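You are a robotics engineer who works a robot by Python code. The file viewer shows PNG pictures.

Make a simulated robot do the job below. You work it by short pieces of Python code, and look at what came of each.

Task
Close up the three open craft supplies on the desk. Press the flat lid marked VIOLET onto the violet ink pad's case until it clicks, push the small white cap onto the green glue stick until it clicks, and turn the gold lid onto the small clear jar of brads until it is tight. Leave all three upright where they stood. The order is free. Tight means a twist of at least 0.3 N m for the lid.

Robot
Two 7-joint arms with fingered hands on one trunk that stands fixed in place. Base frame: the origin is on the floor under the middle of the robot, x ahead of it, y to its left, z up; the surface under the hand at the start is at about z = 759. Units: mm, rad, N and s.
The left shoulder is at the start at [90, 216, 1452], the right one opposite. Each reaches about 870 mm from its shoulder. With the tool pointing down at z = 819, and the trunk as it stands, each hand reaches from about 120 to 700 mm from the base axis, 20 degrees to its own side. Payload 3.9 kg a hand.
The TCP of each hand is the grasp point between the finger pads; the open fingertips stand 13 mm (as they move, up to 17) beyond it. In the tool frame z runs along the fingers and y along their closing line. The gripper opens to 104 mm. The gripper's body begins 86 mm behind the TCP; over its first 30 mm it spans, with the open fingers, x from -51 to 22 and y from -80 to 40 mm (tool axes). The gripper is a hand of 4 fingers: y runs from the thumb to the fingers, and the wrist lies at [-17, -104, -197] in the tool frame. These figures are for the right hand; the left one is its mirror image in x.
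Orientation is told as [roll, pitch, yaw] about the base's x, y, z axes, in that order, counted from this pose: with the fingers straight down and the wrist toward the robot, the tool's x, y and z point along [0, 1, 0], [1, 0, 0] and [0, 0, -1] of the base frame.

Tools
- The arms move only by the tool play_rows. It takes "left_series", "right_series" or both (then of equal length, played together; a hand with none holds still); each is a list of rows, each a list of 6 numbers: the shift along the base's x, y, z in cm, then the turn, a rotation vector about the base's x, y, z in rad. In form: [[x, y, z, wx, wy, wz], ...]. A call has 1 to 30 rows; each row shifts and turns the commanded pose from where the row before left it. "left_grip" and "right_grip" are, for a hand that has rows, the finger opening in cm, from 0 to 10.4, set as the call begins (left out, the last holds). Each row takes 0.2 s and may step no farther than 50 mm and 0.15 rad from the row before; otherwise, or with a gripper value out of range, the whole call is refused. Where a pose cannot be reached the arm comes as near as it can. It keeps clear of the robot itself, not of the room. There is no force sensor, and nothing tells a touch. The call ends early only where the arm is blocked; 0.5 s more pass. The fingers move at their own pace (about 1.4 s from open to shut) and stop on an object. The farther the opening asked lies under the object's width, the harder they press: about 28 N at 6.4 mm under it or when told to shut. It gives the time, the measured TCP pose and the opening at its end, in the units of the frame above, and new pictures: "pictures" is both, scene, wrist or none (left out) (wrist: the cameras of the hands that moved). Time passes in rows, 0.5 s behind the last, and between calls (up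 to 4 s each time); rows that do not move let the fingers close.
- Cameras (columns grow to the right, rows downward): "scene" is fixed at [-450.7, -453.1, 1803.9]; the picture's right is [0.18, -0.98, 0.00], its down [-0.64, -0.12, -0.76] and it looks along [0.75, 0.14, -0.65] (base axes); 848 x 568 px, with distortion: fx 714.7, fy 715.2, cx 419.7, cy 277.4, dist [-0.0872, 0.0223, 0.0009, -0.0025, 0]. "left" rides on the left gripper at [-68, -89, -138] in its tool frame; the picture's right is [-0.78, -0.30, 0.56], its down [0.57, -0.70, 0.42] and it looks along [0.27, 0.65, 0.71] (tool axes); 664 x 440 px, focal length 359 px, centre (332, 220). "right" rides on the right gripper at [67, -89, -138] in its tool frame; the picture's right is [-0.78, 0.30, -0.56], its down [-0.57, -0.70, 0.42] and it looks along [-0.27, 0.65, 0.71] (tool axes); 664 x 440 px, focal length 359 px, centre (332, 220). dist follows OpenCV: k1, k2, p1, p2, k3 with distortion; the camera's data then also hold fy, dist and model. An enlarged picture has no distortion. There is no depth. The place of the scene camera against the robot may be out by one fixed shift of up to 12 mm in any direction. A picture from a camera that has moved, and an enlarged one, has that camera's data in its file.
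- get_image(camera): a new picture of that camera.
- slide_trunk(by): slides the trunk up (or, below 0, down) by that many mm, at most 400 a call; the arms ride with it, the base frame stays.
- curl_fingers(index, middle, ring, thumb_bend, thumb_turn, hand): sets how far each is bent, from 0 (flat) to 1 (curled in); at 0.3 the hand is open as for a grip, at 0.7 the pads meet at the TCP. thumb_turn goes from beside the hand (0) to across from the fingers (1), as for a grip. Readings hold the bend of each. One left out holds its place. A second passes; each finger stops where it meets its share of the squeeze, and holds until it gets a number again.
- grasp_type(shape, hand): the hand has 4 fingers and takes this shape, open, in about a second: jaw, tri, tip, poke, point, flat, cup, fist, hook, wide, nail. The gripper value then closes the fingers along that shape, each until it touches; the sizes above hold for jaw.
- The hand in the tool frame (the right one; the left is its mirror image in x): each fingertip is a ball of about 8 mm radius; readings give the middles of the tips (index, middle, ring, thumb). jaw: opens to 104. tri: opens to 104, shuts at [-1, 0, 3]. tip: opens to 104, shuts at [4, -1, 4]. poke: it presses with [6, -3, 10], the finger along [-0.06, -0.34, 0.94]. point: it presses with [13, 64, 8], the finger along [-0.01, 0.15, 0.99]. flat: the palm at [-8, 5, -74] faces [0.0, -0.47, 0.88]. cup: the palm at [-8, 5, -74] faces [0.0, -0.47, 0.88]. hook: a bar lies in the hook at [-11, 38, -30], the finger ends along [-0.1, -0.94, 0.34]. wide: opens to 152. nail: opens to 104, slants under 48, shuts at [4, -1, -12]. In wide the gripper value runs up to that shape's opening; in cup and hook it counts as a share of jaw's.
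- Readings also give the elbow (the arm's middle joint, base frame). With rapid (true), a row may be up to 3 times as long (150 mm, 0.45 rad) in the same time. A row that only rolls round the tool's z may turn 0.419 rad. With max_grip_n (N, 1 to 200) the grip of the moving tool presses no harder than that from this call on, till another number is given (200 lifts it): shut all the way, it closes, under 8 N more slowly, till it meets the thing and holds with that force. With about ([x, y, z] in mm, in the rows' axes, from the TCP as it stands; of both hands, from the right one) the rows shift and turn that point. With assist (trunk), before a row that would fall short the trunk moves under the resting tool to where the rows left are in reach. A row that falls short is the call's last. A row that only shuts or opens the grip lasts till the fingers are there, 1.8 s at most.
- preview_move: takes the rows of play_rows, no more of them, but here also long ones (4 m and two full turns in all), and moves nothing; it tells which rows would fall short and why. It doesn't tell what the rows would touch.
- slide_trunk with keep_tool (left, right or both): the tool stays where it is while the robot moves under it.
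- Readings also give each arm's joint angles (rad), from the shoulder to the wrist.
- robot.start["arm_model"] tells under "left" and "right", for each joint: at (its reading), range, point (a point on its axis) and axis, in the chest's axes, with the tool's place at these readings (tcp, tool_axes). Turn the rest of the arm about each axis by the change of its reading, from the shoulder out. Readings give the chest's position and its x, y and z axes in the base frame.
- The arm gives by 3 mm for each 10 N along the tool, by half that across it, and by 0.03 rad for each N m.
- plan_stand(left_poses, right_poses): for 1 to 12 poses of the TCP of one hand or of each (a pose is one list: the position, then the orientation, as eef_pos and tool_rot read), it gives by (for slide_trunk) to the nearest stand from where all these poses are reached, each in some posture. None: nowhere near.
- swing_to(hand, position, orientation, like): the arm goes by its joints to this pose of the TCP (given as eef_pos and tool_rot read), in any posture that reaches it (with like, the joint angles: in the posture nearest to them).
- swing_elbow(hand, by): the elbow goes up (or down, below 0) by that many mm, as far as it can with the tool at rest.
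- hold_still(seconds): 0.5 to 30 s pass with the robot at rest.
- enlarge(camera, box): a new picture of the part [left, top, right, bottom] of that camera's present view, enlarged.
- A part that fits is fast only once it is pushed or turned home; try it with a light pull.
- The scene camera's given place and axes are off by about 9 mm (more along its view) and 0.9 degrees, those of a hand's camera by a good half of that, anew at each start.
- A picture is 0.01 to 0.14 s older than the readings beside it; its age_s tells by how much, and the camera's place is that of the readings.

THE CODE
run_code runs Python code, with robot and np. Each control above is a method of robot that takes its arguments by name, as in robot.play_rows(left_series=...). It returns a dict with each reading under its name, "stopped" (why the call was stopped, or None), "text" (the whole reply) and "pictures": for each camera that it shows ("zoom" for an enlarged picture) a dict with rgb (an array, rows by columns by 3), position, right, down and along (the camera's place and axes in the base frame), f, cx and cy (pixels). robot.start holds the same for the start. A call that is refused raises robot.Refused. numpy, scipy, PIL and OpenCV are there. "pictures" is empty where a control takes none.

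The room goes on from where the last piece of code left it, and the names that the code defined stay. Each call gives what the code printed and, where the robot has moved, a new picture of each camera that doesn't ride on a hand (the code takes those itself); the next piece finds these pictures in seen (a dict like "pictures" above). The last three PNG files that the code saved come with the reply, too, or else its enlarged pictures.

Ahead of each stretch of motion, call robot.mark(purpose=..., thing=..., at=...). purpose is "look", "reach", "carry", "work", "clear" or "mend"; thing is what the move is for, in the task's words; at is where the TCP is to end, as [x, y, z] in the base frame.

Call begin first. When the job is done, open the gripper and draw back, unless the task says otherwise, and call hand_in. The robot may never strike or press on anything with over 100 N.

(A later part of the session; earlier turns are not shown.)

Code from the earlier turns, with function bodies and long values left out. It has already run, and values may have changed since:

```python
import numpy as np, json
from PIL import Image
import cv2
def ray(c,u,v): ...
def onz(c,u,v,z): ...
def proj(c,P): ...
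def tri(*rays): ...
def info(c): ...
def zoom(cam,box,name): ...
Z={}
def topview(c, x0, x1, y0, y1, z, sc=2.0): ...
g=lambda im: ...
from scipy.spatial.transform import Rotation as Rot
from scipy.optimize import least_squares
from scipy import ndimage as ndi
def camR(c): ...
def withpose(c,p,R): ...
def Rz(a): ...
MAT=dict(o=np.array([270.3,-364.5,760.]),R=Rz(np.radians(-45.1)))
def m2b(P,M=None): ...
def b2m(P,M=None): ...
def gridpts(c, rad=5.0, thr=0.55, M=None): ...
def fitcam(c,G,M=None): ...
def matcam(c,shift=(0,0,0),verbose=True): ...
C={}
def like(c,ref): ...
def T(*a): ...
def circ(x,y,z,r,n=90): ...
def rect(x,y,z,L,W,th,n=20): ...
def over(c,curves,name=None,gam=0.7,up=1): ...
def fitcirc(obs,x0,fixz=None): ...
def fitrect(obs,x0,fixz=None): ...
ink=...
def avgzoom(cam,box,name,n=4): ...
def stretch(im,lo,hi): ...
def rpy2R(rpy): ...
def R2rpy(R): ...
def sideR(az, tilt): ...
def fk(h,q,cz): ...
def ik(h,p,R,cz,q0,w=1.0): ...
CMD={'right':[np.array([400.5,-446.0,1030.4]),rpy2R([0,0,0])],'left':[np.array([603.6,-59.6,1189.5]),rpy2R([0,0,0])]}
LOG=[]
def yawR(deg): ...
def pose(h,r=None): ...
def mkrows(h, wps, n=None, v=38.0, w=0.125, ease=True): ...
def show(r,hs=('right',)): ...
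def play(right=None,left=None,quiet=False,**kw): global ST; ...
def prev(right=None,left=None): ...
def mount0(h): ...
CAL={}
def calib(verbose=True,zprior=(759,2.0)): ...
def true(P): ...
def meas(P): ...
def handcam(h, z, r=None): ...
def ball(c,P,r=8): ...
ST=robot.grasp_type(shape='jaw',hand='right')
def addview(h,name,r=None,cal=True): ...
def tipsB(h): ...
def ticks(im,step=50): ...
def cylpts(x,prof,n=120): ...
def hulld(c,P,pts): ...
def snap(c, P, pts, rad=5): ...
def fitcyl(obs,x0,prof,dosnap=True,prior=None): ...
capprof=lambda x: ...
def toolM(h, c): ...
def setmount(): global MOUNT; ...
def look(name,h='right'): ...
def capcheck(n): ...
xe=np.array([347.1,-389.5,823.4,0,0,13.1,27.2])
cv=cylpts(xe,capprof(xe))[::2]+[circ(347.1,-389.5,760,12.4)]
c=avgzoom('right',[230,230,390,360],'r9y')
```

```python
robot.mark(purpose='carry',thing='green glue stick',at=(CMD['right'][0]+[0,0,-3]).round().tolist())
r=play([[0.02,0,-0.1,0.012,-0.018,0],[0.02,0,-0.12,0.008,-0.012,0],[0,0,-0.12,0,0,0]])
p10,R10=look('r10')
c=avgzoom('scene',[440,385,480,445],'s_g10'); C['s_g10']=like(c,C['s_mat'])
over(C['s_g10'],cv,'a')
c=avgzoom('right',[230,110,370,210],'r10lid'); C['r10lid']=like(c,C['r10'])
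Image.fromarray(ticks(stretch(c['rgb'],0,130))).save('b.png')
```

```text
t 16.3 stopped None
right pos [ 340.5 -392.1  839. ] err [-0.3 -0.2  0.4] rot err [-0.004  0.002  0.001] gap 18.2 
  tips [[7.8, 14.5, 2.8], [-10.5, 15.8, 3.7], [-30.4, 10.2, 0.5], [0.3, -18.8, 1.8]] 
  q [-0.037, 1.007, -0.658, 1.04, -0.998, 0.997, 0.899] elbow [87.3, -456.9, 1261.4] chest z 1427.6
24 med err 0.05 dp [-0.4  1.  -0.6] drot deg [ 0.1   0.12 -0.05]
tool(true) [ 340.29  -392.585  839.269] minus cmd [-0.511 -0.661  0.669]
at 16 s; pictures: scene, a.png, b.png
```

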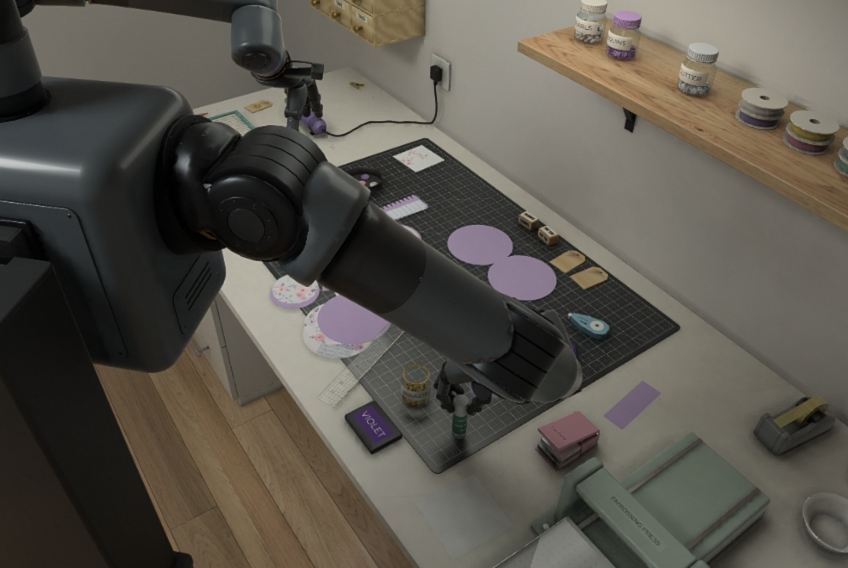

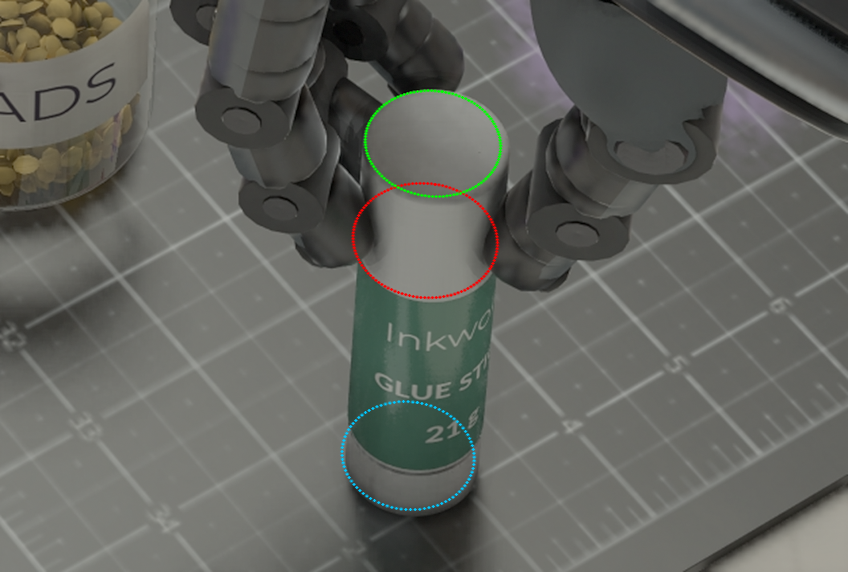

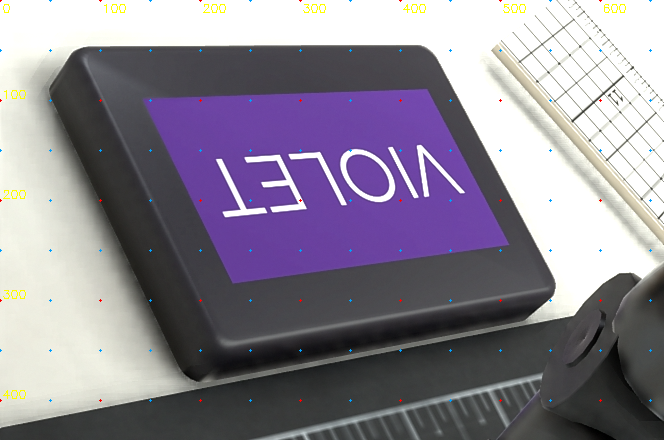

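```python
lab=fitrect({'s_lid':[(397,110,1,-1),(244,189,1,1),(420,421,-1,1),(576,335,-1,-1)],'r10lid':[(145,97,-1,1),(428,89,1,1),(509,244,1,-1),(234,283,-1,-1)]},[330,-238,770,74,40,0.78])
def rrect(L,W,r,z,n=8):
    P=[]
    for k,(sx,sy) in enumerate([(1,1),(-1,1),(-1,-1),(1,-1)]):
        a=np.linspace(0,np.pi/2,n)+k*np.pi/2; P.append(np.c_[sx*(L/2-r)+r*np.cos(a),sy*(W/2-r)+r*np.sin(a),np.full(n,z)])
    return np.concatenate(P)
def boxpts(c,Rm,L,W,H,r=3,e=1.5):
    # c = top centre
    return np.concatenate([rrect(L-2*e,W-2*e,max(r-e,.3),0),rrect(L-.6*e,W-.6*e,r-.3*e,-.3*e),rrect(L,W,r,-e),rrect(L,W,r,-H+0.5)])@Rm.T+c
def dense(P,n=25):
    return np.concatenate([np.linspace(P[i],P[(i+1)%len(P)],max(2,int(np.linalg.norm(P[i]-P[(i+1)%len(P)])/2))) for i in range(len(P))])
obs={'s_lid':[(300,124),(220,165),(380,83),(480,135),(600,281),(645,360),(620,389),(520,447),(430,497),(350,447),(250,322),(190,245),(177,205)],'r10lid':[(150,45),(300,45),(400,45),(480,125),(530,225),(555,290),(60,70),(80,165),(130,265),(170,345),(260,370),(400,342),(500,325)]}
def f(x,obs): 
    P=boxpts(lab[:3],Rz(lab[5]),x[0],x[1],x[2]); return np.concatenate([hulld(C[n],P,p) for n,p in obs.items()])
s=least_squares(f,[93,64,12],args=(obs,)); print(s.x,s.fun.round(1)); LID=s.x
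cv=[rect(*lab),dense(rrect(LID[0],LID[1],3,-1.5))@Rz(lab[5]).T+lab[:3],dense(rrect(LID[0],LID[1],3,-LID[2]))@Rz(lab[5]).T+lab[:3]]
over(C['r10lid'],cv,'a',up=1.5,gam=.5);over(C['s_lid'],cv,'b',gam=.5)
print('lid true',true(lab[:3]),'pad',true(ink[:3]),'mat',CAL['M']['o'])
P0=CMD['right'][0]
rows=mkrows('right',[(P0+[0,0,45],None),([322,-290,885],yawR(0)),([325,-240,850],yawR(-45)),([325,-240,768],None),([325,-240,880],None)])
print(len(rows));prev(rows)
q=np.array(ST['right_joint angles'])
for p,y in [(P0+[0,0,45],82),([330,-340,885],40),([322,-290,885],0),([325,-240,850],-45),([325,-240,768],-45),([325,-240,880],-45),([440,-400,880],-65),([547,-569,830],-85)]:
    q,e=ik('right',np.array(p),yawR(y),1428,q); print(q,round(e,1),fk('right',q,1428)[2][3].round())
```

```text
[ 330.2  -238.42  769.46   74.5    39.91    0.78] 44.77 [-0.36  0.21 -0.54  0.07 -0.58  0.17 -0.18  0.22  0.56 -0.03  0.55 -0.21  0.34 -0.08  0.21 -0.36]
[93.959 64.951 13.206] [-0.5 -0.6 -0.5 -0.4  0.   0.2 -0.2  0.4  0.6 -0.9  0.3  0.8  0.3 -0.1 -0.2 -0.3  1.2  0.7  0.  -0.   0.2 -0.3 -0.7  0.1 -0.2  0.2]
lid true [ 325.009 -239.972  767.031] pad [ 546.825 -568.237  773.309] mat [ 265.567 -366.266  757.566]
26
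every row is in reach
right fingertips at the last pose, as now bent (base frame): [[341.0, -245.0, 877.0], [328.0, -258.0, 877.0], [311.0, -268.0, 880.0], [312.0, -227.0, 878.0]]
[-0.089  1.152 -0.63   1.249 -1.021  0.962  1.05 ] 0.0 [  74. -480. 1293.]
[-0.351  1.228 -0.633  1.636 -0.912  0.25   1.577] 0.0 [  22. -488. 1318.]
[-0.394  1.123 -0.805  1.937 -0.496 -0.578  1.577] 0.0 [   0. -471. 1293.]
[-0.361  0.582 -0.802  1.786 -0.556 -1.211  1.852] 0.0 [ -18. -360. 1187.]
[-0.261  0.485 -0.856  1.429 -0.62  -1.045  2.015] 0.0 [  10. -336. 1167.]
[-0.387  0.613 -0.787  1.902 -0.534 -1.273  1.805] 0.0 [ -24. -368. 1193.]
[-0.127  0.63  -0.49   1.605 -0.167 -1.265  1.771] 0.0 [  59. -382. 1185.]
[ 0.778  0.58  -1.988  0.358  1.34  -0.69   2.024] 1.7 [ 277. -335. 1247.]
at 16 s; pictures: scene, a.png, b.png
```

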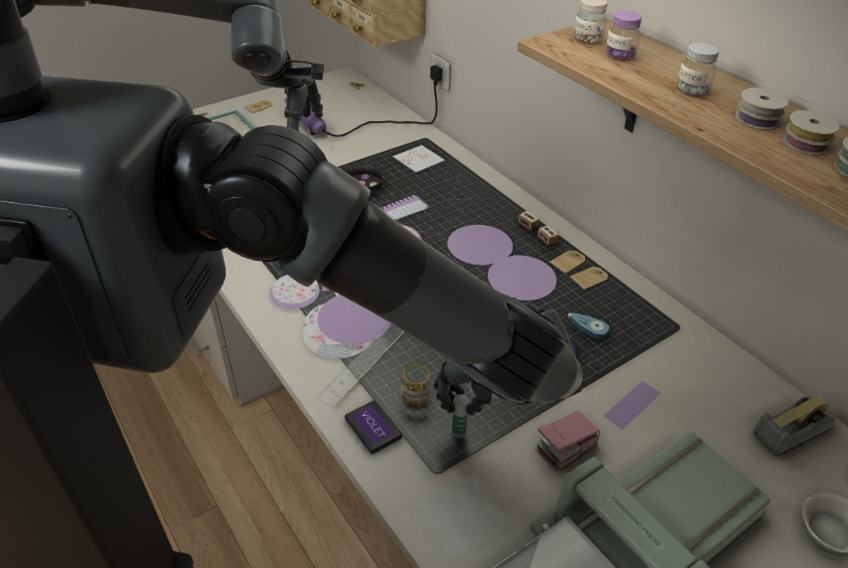

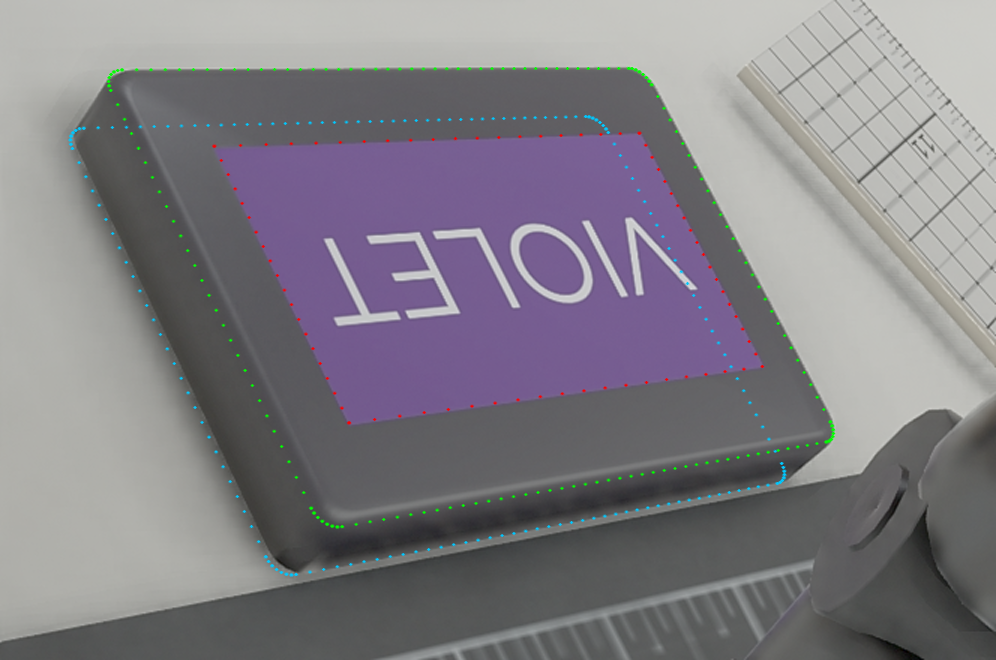

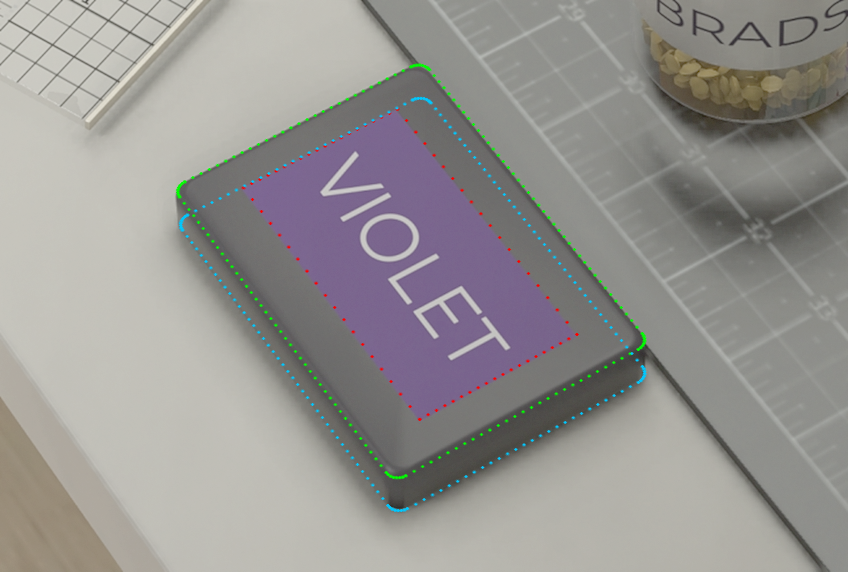

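```python
print('ruler corner in lid frame',(onz(C['r10lid'],492,50,759)-lab[:3])@Rz(lab[5]),(onz(C['r10lid'],660,250,759)-lab[:3])@Rz(lab[5]))
dyaw=Rot.from_matrix(CAL['M']['R']@MAT['R'].T).as_rotvec()[2]
ylid=np.degrees(lab[5]+dyaw); print(ylid)
Rl=yawR(ylid)@Rot.from_rotvec([-0.02,0,0]).as_matrix()
print('tips rel z',(np.array([[0,60,4],[0,-60,1]])@Rl.T)[:,2])
```

```text
ruler corner in lid frame [ 79.618  37.71  -10.465] [101.568 -21.952 -10.465]
44.97304360591523
tips rel z [-2.799 -2.2  ]
at 16 s; pictures: none, as the robot has not moved
```

```python
P0=CMD['right'][0].copy()
robot.mark(purpose='clear',thing='green glue stick',at=(P0+[0,0,36]).round().tolist())
r=play([[0,0,0,0,0,0],[0,0,0.1,0,0,0],[0,0,0.6,0,0,0],[0,0,1.3,0,0,0],[0,0,1.6,0,0,0]],right_grip=10.4)
lidT=true(lab[:3]); tgt=lidT-Rl@np.array([-8,0,0]); tgt[2]=790
robot.mark(purpose='reach',thing='flat lid marked VIOLET',at=[round(tgt[0]),round(tgt[1]),768])
r=play(mkrows('right',[([322,-310,876],yawR(60)),([tgt[0],tgt[1]-6,838],Rl),(tgt,None)],v=36),pictures='wrist')
p11,R11=look('r11')
c=handcam('right',Z['r11'])
over(c,cv+[ball(c,meas(t)) for t in tipsB('right')],'a',up=1.6,gam=.6)
zs=avgzoom('scene',[330,370,480,470],'s_h11'); C['s_h11']=like(zs,C['s_mat'])
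over(C['s_h11'],cv+[ball(C['s_h11'],meas(t)) for t in tipsB('right')],'b',gam=0.6);
```

```text
t 19.5 stopped None
right pos [ 339.5 -391.8  873.7] err [-1.3  0.1 -0.9] rot err [-0.005  0.002  0.001] gap 102.7 
  tips [[11.5, 53.4, 3.4], [-11.6, 60.3, 4.0], [-34.6, 59.0, 1.4], [-0.1, -59.5, 1.1]] 
  q [-0.105, 1.084, -0.583, 1.183, -1.028, 1.0, 0.983] elbow [70.2, -471.1, 1276.5] chest z 1430.8
t 21.7 stopped None
right pos [ 318.9 -232.6  789.9] err [-0.5  1.7 -0.1] rot err [ 0.002 -0.001  0.004] gap 102.7 
  tips [[11.5, 53.4, 3.4], [-11.6, 60.3, 4.0], [-34.6, 59.0, 1.4], [-0.1, -59.5, 1.1]] 
  q [-0.223, 0.827, -0.747, 1.37, -1.206, 0.237, 1.56] elbow [28.8, -418.4, 1222.5] chest z 1430.9
4 med err 0.13 dp [ 2.9  2.3 -1. ] drot deg [-0.52  0.18 -0.44]
tool(true) [ 321.458 -232.266  787.412] minus cmd [ 2.102  2.047 -2.588]
at 22 s; pictures: scene, a.png, b.png
```

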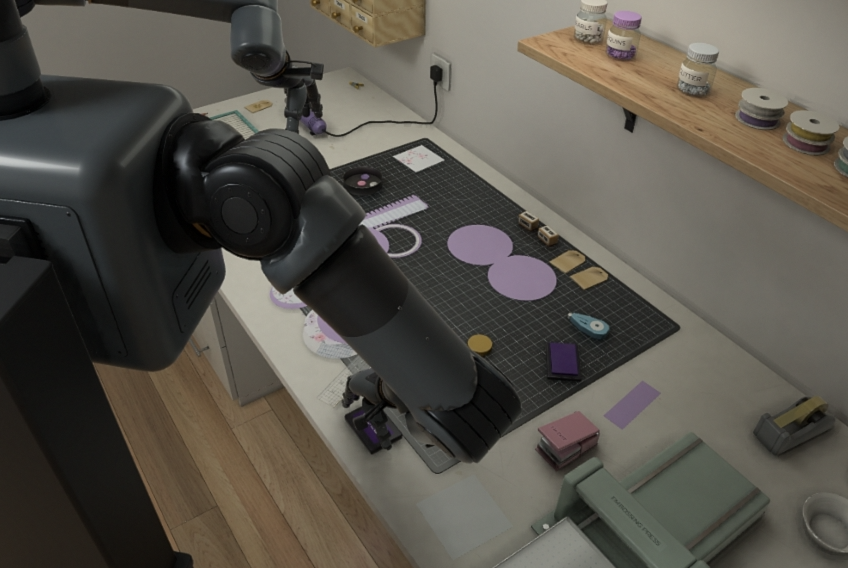

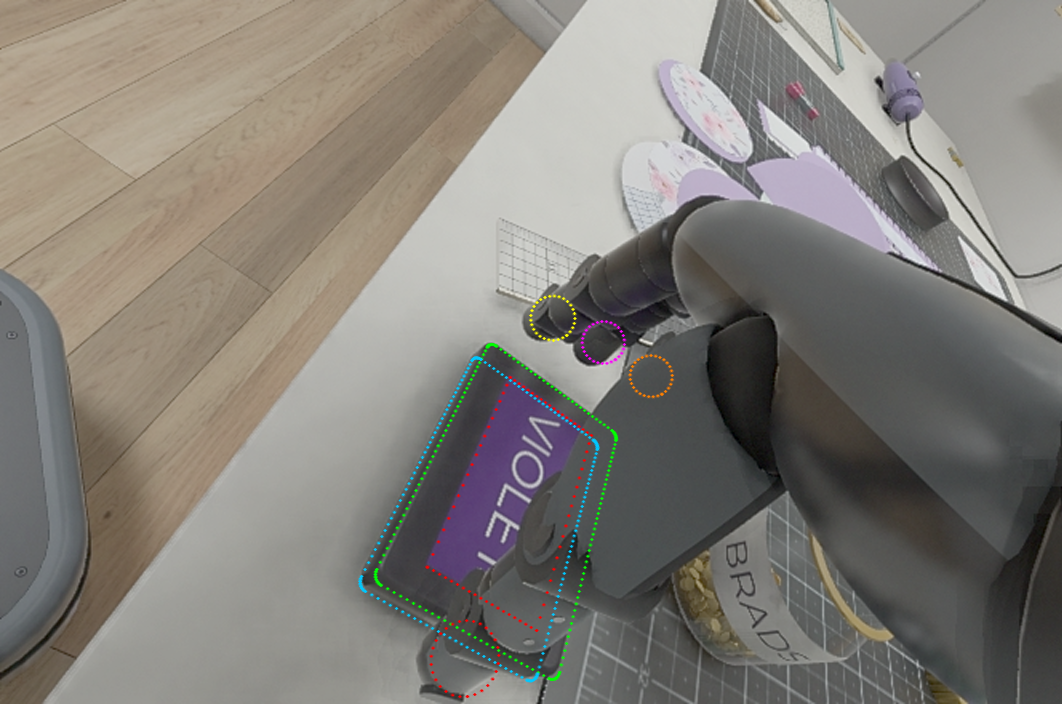

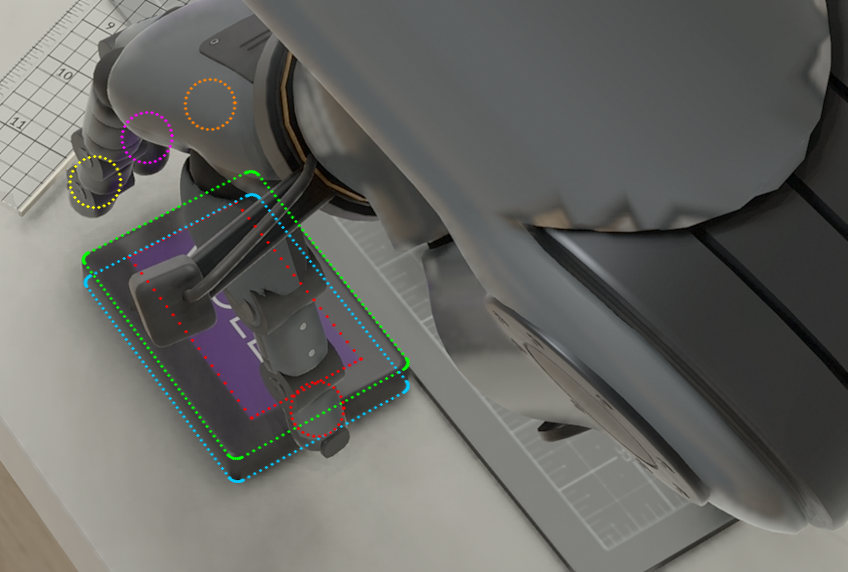

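```python
print(ST['text'])
for L in LOG: print(L['time'],L['right_bend'],L['right_fingertips'][0])
c=handcam('right',avgzoom('right',[290,130,440,250],'r11y'))
over(c,cv+[ball(c,meas(t)) for t in tipsB('right')],'a',up=1.6,gam=.5)
c2=handcam('right',Z['r11']); 
Image.fromarray(np.hstack([over(Z['r0'],[],up=4,gam=.5)[130*4:250*4,300*4:440*4],over(Z['r11'],[],up=4,gam=.5)[130*4:250*4,300*4:440*4]])).save('b.png')
```

```text
time: 21.7
left_eef_pos: [604.3, -60.6, 1188.9]
left_tool_rot: [0.001, 0.0, -0.001]
left_finger_gap: 103.3
left_shape: jaw
left_bend: [0.3, 0.3, 0.3, 0.3, 0.98]
left_fingertips: [[-11.9, 58.8, 2.1], [11.1, 60.1, 4.6], [35.1, 59.3, 0.1], [-0.5, -60.6, 1.5]]
left_joint angles: [1.712, 0.576, -1.628, 1.407, -1.957, 1.084, -1.78]
left_elbow: [373.1, 252.2, 1504.6]
right_eef_pos: [318.9, -232.6, 789.9]
right_tool_rot: [0.001, -0.022, 0.789]
right_finger_gap: 102.7
right_shape: jaw
right_bend: [0.33, 0.3, 0.3, 0.34, 0.98]
right_fingertips: [[11.5, 53.4, 3.4], [-11.6, 60.3, 4.0], [-34.6, 59.0, 1.4], [-0.1, -59.5, 1.1]]
right_joint angles: [-0.223, 0.827, -0.747, 1.37, -1.206, 0.237, 1.56]
right_elbow: [28.8, -418.4, 1222.5]
right joints allow a turn about the tool's z of: [3.665, -5.061]
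trunk travel left (down, up): [-883.0, 57.0]
chest position: [0.3, -0.9, 1430.9]
chest axes: [[1.0, 0.0, -0.0001], [0.0, 1.0, 0.0], [0.0001, 0.0, 1.0]]
3.3 [0.51, 0.51, 0.95, 0.51, 1.0] [10.0, 33.4, 3.4]
6.1 [0.52, 0.52, 0.52, 0.52, 1.0] [9.5, 30.9, 3.3]
8.0 [0.65, 0.64, 0.68, 0.61, 1.0] [8.1, 15.7, 3.9]
10.1 [0.65, 0.64, 0.68, 0.61, 1.0] [8.1, 15.7, 3.9]
11.4 [0.65, 0.64, 0.68, 0.61, 1.0] [8.1, 15.7, 3.9]
12.8 [0.65, 0.64, 0.68, 0.61, 1.0] [8.1, 15.7, 3.9]
13.7 [0.65, 0.65, 0.68, 0.61, 1.0] [7.8, 14.5, 2.8]
14.4 [0.65, 0.65, 0.68, 0.6, 1.0] [7.8, 14.5, 2.8]
15.4 [0.65, 0.65, 0.68, 0.61, 1.0] [7.8, 14.5, 2.8]
16.3 [0.65, 0.65, 0.68, 0.61, 1.0] [7.8, 14.5, 2.8]
19.5 [0.33, 0.3, 0.3, 0.34, 0.98] [11.5, 53.4, 3.4]
21.7 [0.33, 0.3, 0.3, 0.34, 0.98] [11.5, 53.4, 3.4]
at 22 s; pictures: a.png, b.png
```

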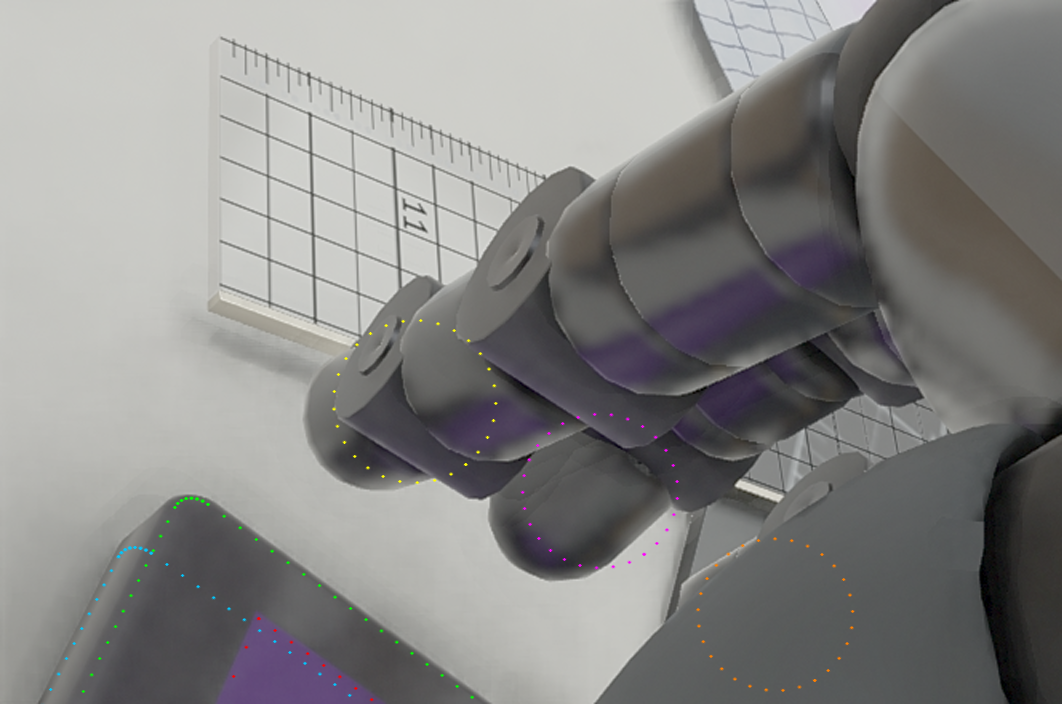

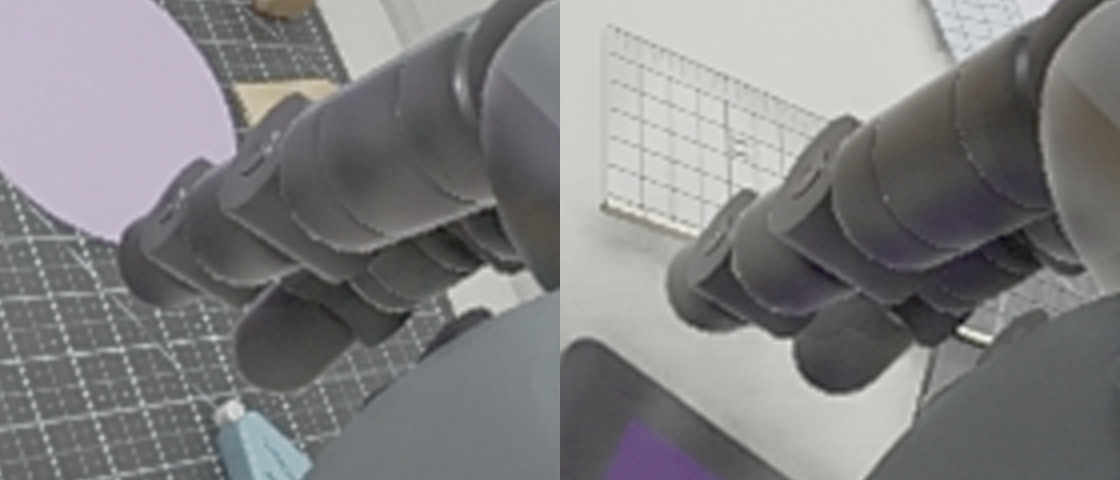

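```python
def toolcam(h,z):
    # camera in the tool frame
    return withpose(z,MOUNT[h][0],MOUNT[h][1])
c=avgzoom('right',[210,200,410,440],'r11z'); Image.fromarray(ticks(stretch(c['rgb'],0,150))).save('a.png'); print(c['rgb'].shape)
def purple(c):
    im=c['rgb'].astype(float); return ndi.gaussian_filter((im[...,2]-im[...,1])/(im.mean(2)+10),1.0)
pm=purple(c); print(np.percentile(pm,[5,50,90,97]))
```

```text
(440, 664, 3)
[-0.204 -0.036  0.058  0.722]
at 22 s; pictures: a.png
```

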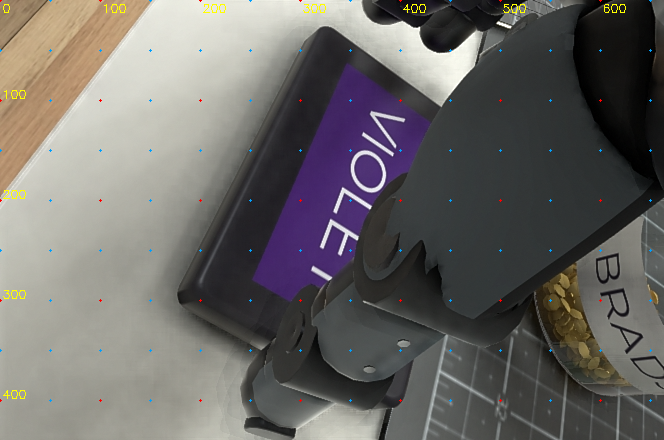

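```python
def classmaps(rgb):
    im=rgb.astype(float); b=im[...,2]-im[...,1]; g=im[...,1]
    m=(b/(im.mean(2)+10))>0.45
    pc=np.median(im[m],0); 
    A=np.clip((b-2)/(pc[2]-pc[1]-2),0,1.0)
    near=ndi.binary_closing(m,iterations=12); wv=np.percentile(g[near],97)
    Wt=np.clip((g-pc[1]*1.5)/(wv-pc[1]*1.5),0,1)*near
    return np.clip(A+Wt,0,1),Wt
# template in the lid frame from the earlier whole view
gx,gy=np.meshgrid(np.arange(-41,41.01,0.4),np.arange(-24,24.01,0.4),indexing='ij'); TP=np.stack([gx,gy,0*gx],-1)
labT=fitrect({'r10lid':[(145,97,-1,1),(428,89,1,1),(509,244,1,-1),(234,283,-1,-1)]},lab,fixz=lab[2])
uv=proj(C['r10lid'],TP@Rz(labT[5]).T+labT[:3]); TM=[ndi.map_coordinates(m,[uv[...,1],uv[...,0]],order=1) for m in classmaps(C['r10lid']['rgb'])]
def lidfit(c,c0,Rm,poly,free=(0,1,2,3,4,5),name=None):
    maps=classmaps(c['rgb']); vis=np.zeros(c['rgb'].shape[:2],np.uint8); cv2.fillPoly(vis,[np.array(poly,np.int32)],1)
    x=np.zeros(6); free=list(free); ppm=c['f']/np.linalg.norm(c0-c['position'])*0.85
    mk=lambda x:(c0+x[:3],Rm@Rot.from_rotvec(x[3:]).as_matrix())
    for sg in (2.0,1.0,0.5):
        T_=[ndi.gaussian_filter(t,sg/0.4) for t in TM]; I_=[ndi.gaussian_filter(m,sg*ppm) for m in maps]
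        cc,RR=mk(x); uv=proj(c,TP@RR.T+cc); ok=ndi.map_coordinates(ndi.binary_erosion(vis,iterations=int(sg*ppm*2)+1).astype(float),[uv[...,1],uv[...,0]],order=0)>0
        def f(y):
            xx=x.copy(); xx[free]=y; cc,RR=mk(xx); uv=proj(c,TP[ok]@RR.T+cc)
            return np.concatenate([ndi.map_coordinates(I,[uv[:,1],uv[:,0]],order=1)-t[ok] for I,t in zip(I_,T_)])
        s=least_squares(f,x[free],x_scale=np.array([1,1,1,.02,.02,.02])[free],loss='soft_l1',f_scale=0.1,diff_step=None); x[free]=s.x
    cc,RR=mk(x); print('lid',cc,'rot change',x[3:],'rms',np.sqrt(np.mean(s.fun**2)).round(3))
    if name: over(c,[rect(0,0,0,labT[3],labT[4],0)@RR.T+cc,dense(rrect(93.5,64.5,3,-1.5))@RR.T+cc,dense(rrect(93.5,64.5,3,-12.5))@RR.T+cc],name,up=1.5,gam=.5)
    return cc,RR
p,R=pose('right'); ct=toolcam('right',Z['r11z'])
Rlid=Rz(labT[5]+dyaw)
cl,Rl_t=lidfit(ct,R.T@(true(labT[:3])-p),R.T@Rlid,[(200,0),(350,40),(432,112),(395,172),(365,200),(350,255),(300,282),(270,320),(200,320)],free=(0,1,2,5),name='a')
print('predicted',R.T@(true(labT[:3])-p), 'tool by lid',true(labT[:3])-R@cl,'cmd',CMD['right'][0])
```

```text
[ 330.61 -238.25  769.46   74.56   40.      0.78] 44.71 [ 0.15  0.05  0.08 -0.05 -0.08  0.18 -0.15 -0.18]
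lid [-9.492  0.122 22.961] rot change [ 0.     0.    -0.003] rms 0.045
predicted [-9.724 -1.015 22.843] tool by lid [ 318.262 -233.572  789.993] cmd [ 319.355 -234.313  790.   ]
at 22 s; pictures: a.png
```

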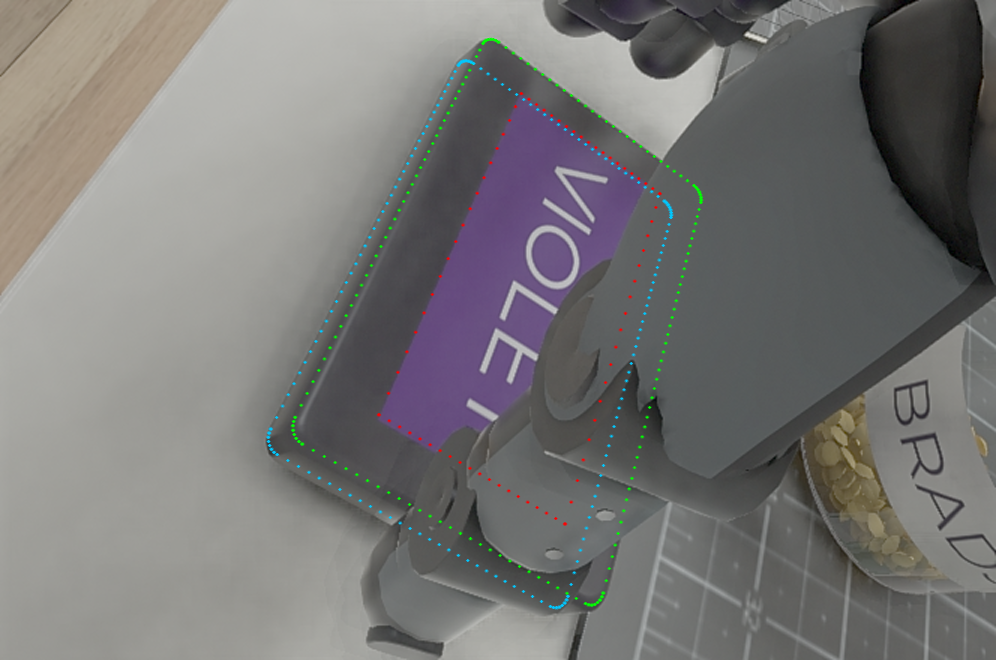

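```python
r=play([[0.15,0.06,-0.3,0,0,0],[0.08,0.03,-0.6,0,0,0],[0,0,-0.5,0,0,0],[0,0,-0.3,0,0,0],[0,0,-0.25,0,0,0]],right_grip=10.4)
POLY=[(150,0),(330,0),(445,100),(395,172),(365,200),(350,255),(300,282),(270,320),(150,320)]
def lidlook(n,c0,Rm,free=(0,1,2,5)):
    z=avgzoom('right',[210,200,410,440],n); return lidfit(toolcam('right',z),c0,Rm,POLY,free=free,name='a')
cl2,Rl2=lidlook('r12z',cl+[1,-2.3,-19],Rl_t)
p,R=pose('right'); print('tool by lid',true(labT[:3])-R@cl2,'cmd',CMD['right'][0])
zs=avgzoom('scene',[335,395,415,460],'s_h12'); C['s_h12']=like(zs,C['s_mat'])
over(C['s_h12'],[],'b',gam=0.5);
```

```text
t 23.0 stopped None
right pos [ 321.1 -233.   770. ] err [-0.6  0.4 -0.5] rot err [ 0.001 -0.002  0.004] gap 102.7 
  tips [[11.5, 53.4, 3.4], [-11.6, 60.3, 4.0], [-34.6, 59.0, 1.4], [-0.1, -59.5, 1.1]] 
  q [-0.222, 0.745, -0.712, 1.279, -1.175, 0.269, 1.459] elbow [25.6, -402.7, 1206.8] chest z 1430.8
lid [-7.656 -1.582  4.038] rot change [0.    0.    0.003] rms 0.053
tool by lid [ 321.039 -233.342  771.095] cmd [ 321.655 -233.413  770.5  ]
at 23 s; pictures: scene, a.png, b.png
```

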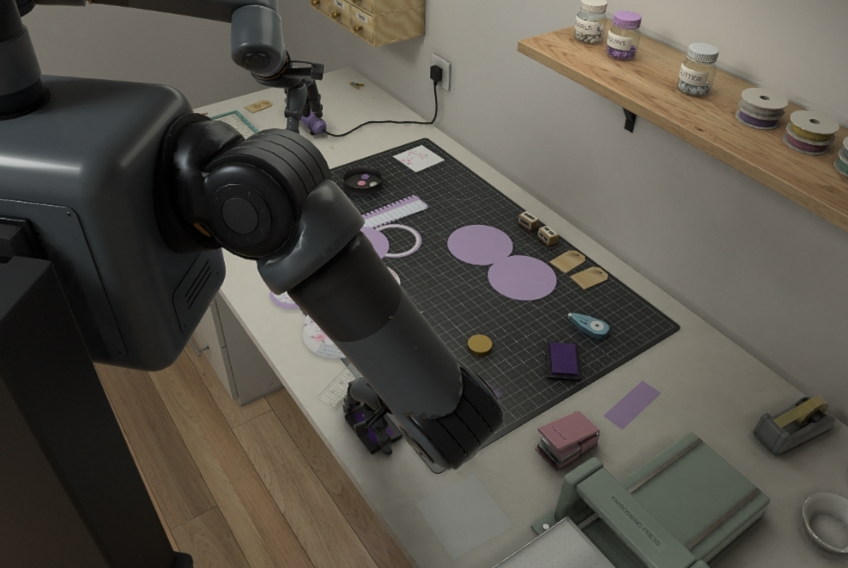

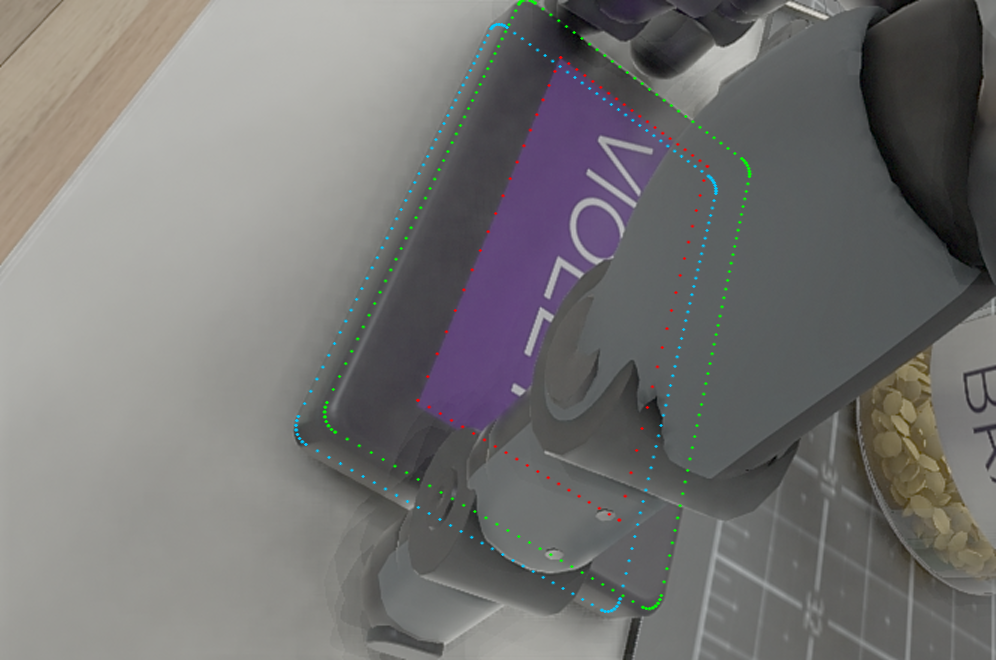

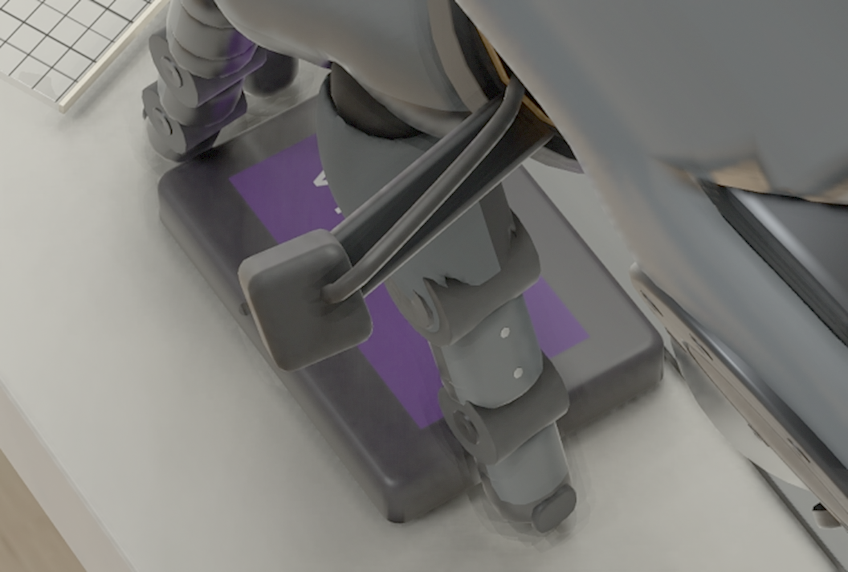

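```python
r=play([[0,0,-0.2,0,0,0],[0,0,-0.15,0,0,0]])
cl3,Rl3=lidlook('r13z',cl2+[0,0,-2],Rl2)
p,R=pose('right'); print('tool by lid',true(labT[:3])-R@cl3,'cmd',CMD['right'][0])
```

```text
t 23.6 stopped None
right pos [ 321.6 -233.1  769.4] err [-0.1  0.3  2.4] rot err [ 0.002 -0.008  0.005] gap 102.6 
  tips [[11.5, 53.4, 3.4], [-10.6, 59.0, 4.1], [-34.6, 59.0, 1.4], [0.1, -60.9, 1.1]] 
  q [-0.227, 0.73, -0.698, 1.269, -1.168, 0.276, 1.433] elbow [26.6, -400.1, 1203.8] chest z 1430.8
lid [-7.613 -1.45   3.595] rot change [0.    0.    0.003] rms 0.051
tool by lid [ 320.959 -233.469  770.633] cmd [ 321.655 -233.413  767.   ]
at 24 s; pictures: scene, a.png
```

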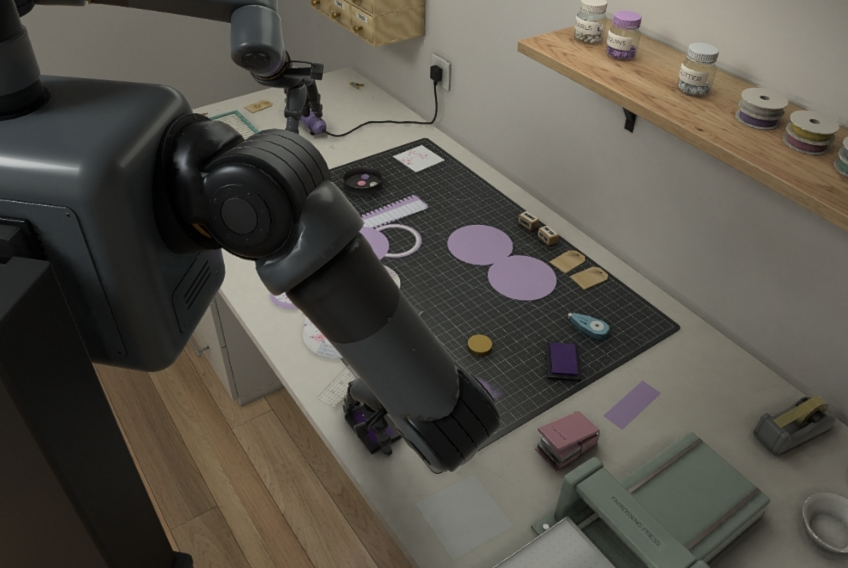

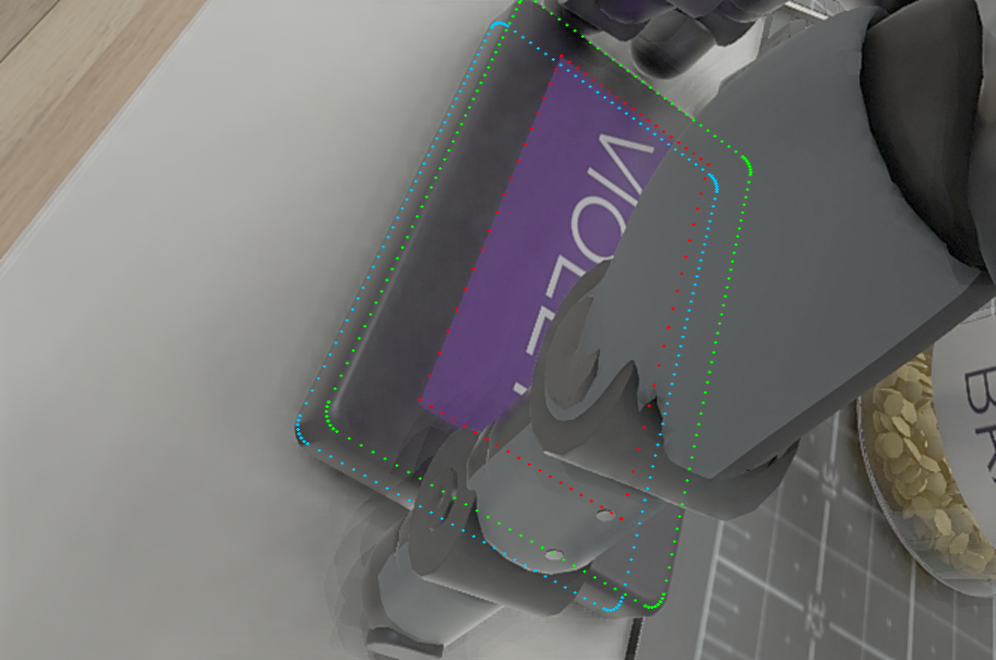

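```python
ZP=(761.2,0.4); calib(True,ZP); setmount()
dyaw=Rot.from_matrix(CAL['M']['R']@MAT['R'].T).as_rotvec()[2]
r=play([[0,0,0.32,0,0,0],[0,0,0,0,0,0],[0,0,0,0,0,0],[0,0,0,0,0,0]],right_grip=0.0,max_grip_n=22)
cl4,Rl4=lidlook('r14z',cl3+[0,0,-3.5],Rl3,free=(0,1,2,3,4,5))
p,R=pose('right'); print('lid base',p+R@cl4,Rot.from_matrix(R@Rl4).as_euler('xyz',degrees=True)); print(ST['right_bend'])
zs=avgzoom('scene',[335,395,415,460],'s_h14'); C['s_h14']=like(zs,C['s_mat'])
over(C['s_h14'],cv,'b',gam=0.5);
```

```text
mat [-4.712 -1.768  1.021  0.004] +- [0.398 0.382 0.393 0.003]
right [-1.345 -3.266 -3.254  0.006 -0.     0.002] +- [0.355 0.421 0.45  0.001 0.001 0.003]
left [ 2.701  0.575 -6.86   0.004 -0.004 -0.004] +- [0.782 1.108 0.584 0.001 0.001 0.003]
view noise
 [[-0.086 -0.055  1.294 -0.457  0.13  -0.11 ]
 [ 0.124  0.241 -0.184  0.15  -1.101 -0.09 ]
 [ 0.117 -0.081 -0.902 -0.322  1.25   0.156]
 [-0.163 -0.142 -0.164 -0.393  0.23  -0.02 ]
 [ 0.008  0.037  0.093 -0.377  0.346  0.226]]
right [[  65.667  -92.071 -141.274]
 [  64.849  -90.749 -141.031]
 [  65.755  -91.206 -141.9  ]
 [  65.175  -92.862 -139.142]]
left [[ -65.409  -88.023 -144.769]]
t 24.8 stopped None
right pos [ 323.  -234.4  770.7] err [ 1.3 -1.   0.5] rot err [ 0.001 -0.005  0.003] gap 92.6 
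  tips [[12.1, 50.3, 5.2], [-11.0, 49.1, 4.4], [-33.8, 49.6, -0.1], [-0.2, -59.1, 0.8]] 
  q [-0.222, 0.744, -0.71, 1.278, -1.173, 0.271, 1.456] elbow [26.9, -405.5, 1203.4] chest z 1430.3
lid [-18.786  19.253  34.932] rot change [ 0.184 -0.228  0.101] rms 0.163
lid base [ 350.557 -233.484  736.296] [  9.8   -13.618  49.698]
[0.35, 0.38, 0.38, 0.16, 0.98]
at 25 s; pictures: scene, a.png, b.png
```

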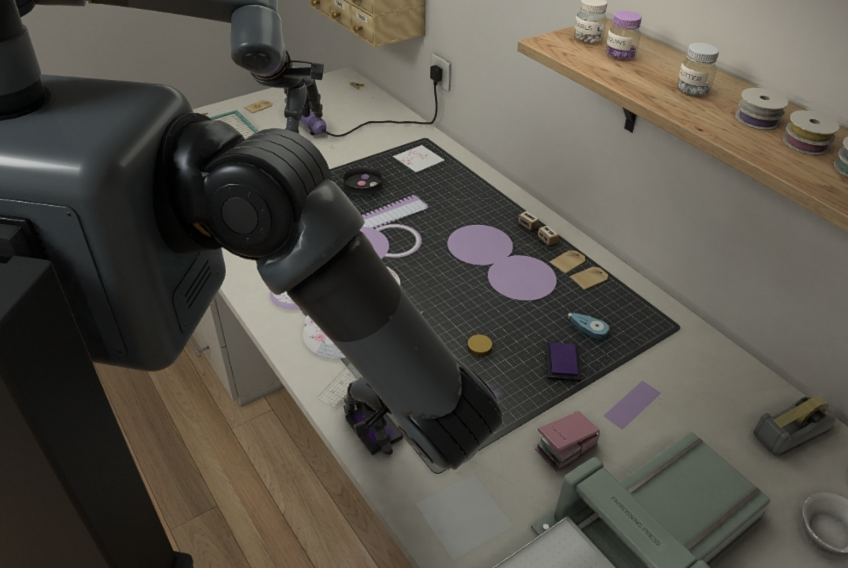

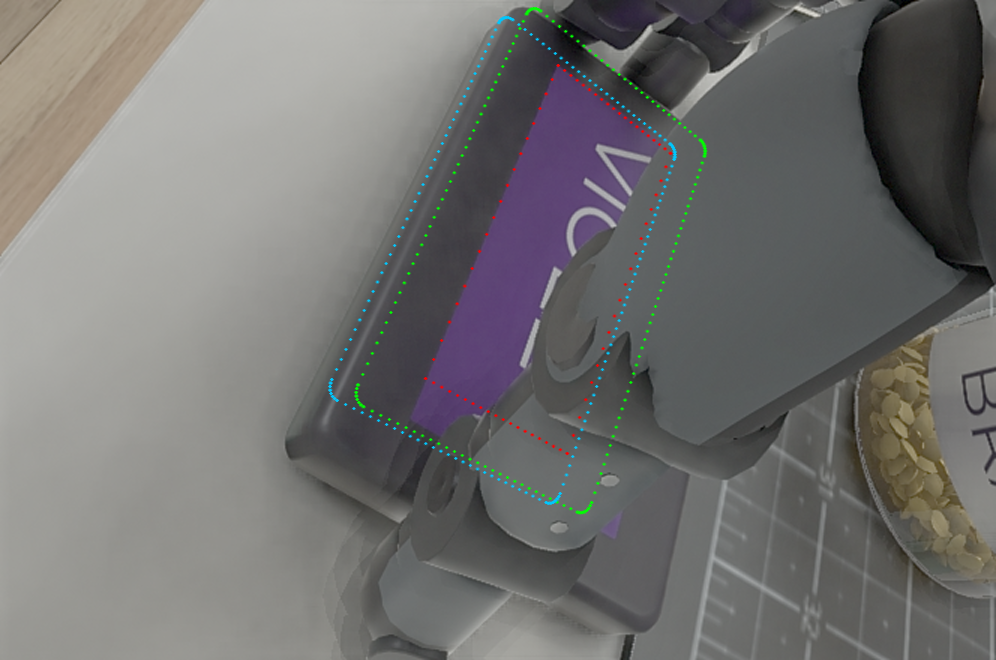

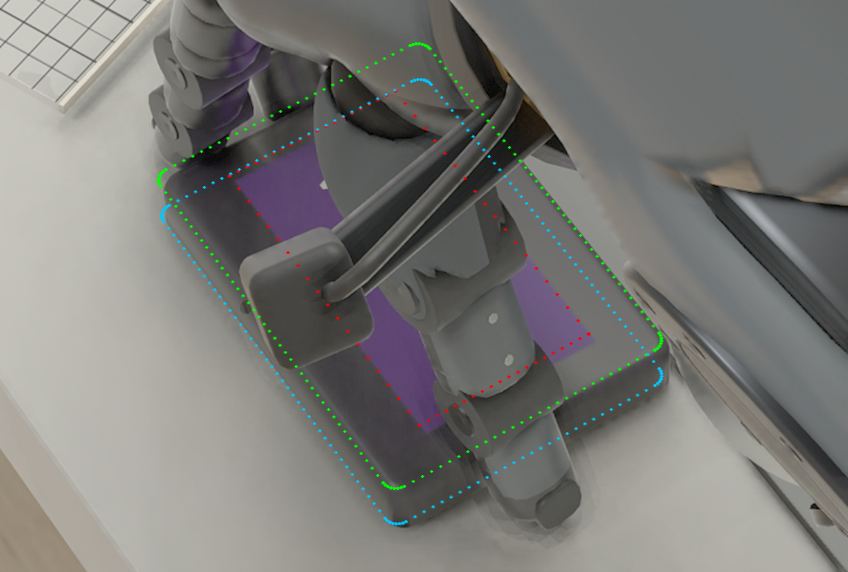

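```python
POLY=[(150,0),(330,0),(440,100),(400,152),(372,172),(352,235),(318,265),(290,278),(268,330),(150,330)]
cl4,Rl4=lidlook('r14z',cl3+[0,-2.5,-3.5],Rl3,free=(0,1,2,5))
robot.mark(purpose='carry',thing='flat lid marked VIOLET',at=[545,-568,790])
r=play([[0,0,0.4,0,0,0],[0,0,1.2,0,0,0],[0,0,2.2,0,0,0],[0,0,2.8,0,0,0],[0,0,2.4,0,0,0],[0,0,1.2,0,0,0]],pictures='wrist')
Z['r15']=r['pictures']['right']; Image.fromarray(Z['r15']['rgb']).save('b.png')
cl5,Rl5=lidlook('r15z',cl4,Rl4,free=(0,1,2,5))
```

```text
lid [-7.712 -3.549  0.799] rot change [ 0.     0.    -0.007] rms 0.057
t 26.5 stopped None
right pos [ 320.4 -232.3  872.9] err [-1.3  1.1  0.7] rot err [-0.001 -0.002  0.005] gap 91.5 
  tips [[10.6, 50.1, 4.9], [-10.5, 49.4, 4.0], [-33.7, 48.8, 0.1], [-0.2, -57.1, 2.3]] 
  q [-0.059, 1.216, -0.997, 1.71, -1.351, 0.077, 2.059] elbow [72.5, -488.0, 1303.5] chest z 1430.3
lid [-7.695 -1.581  0.871] rot change [ 0.     0.    -0.009] rms 0.052
at 26 s; pictures: scene, b.png, a.png
```

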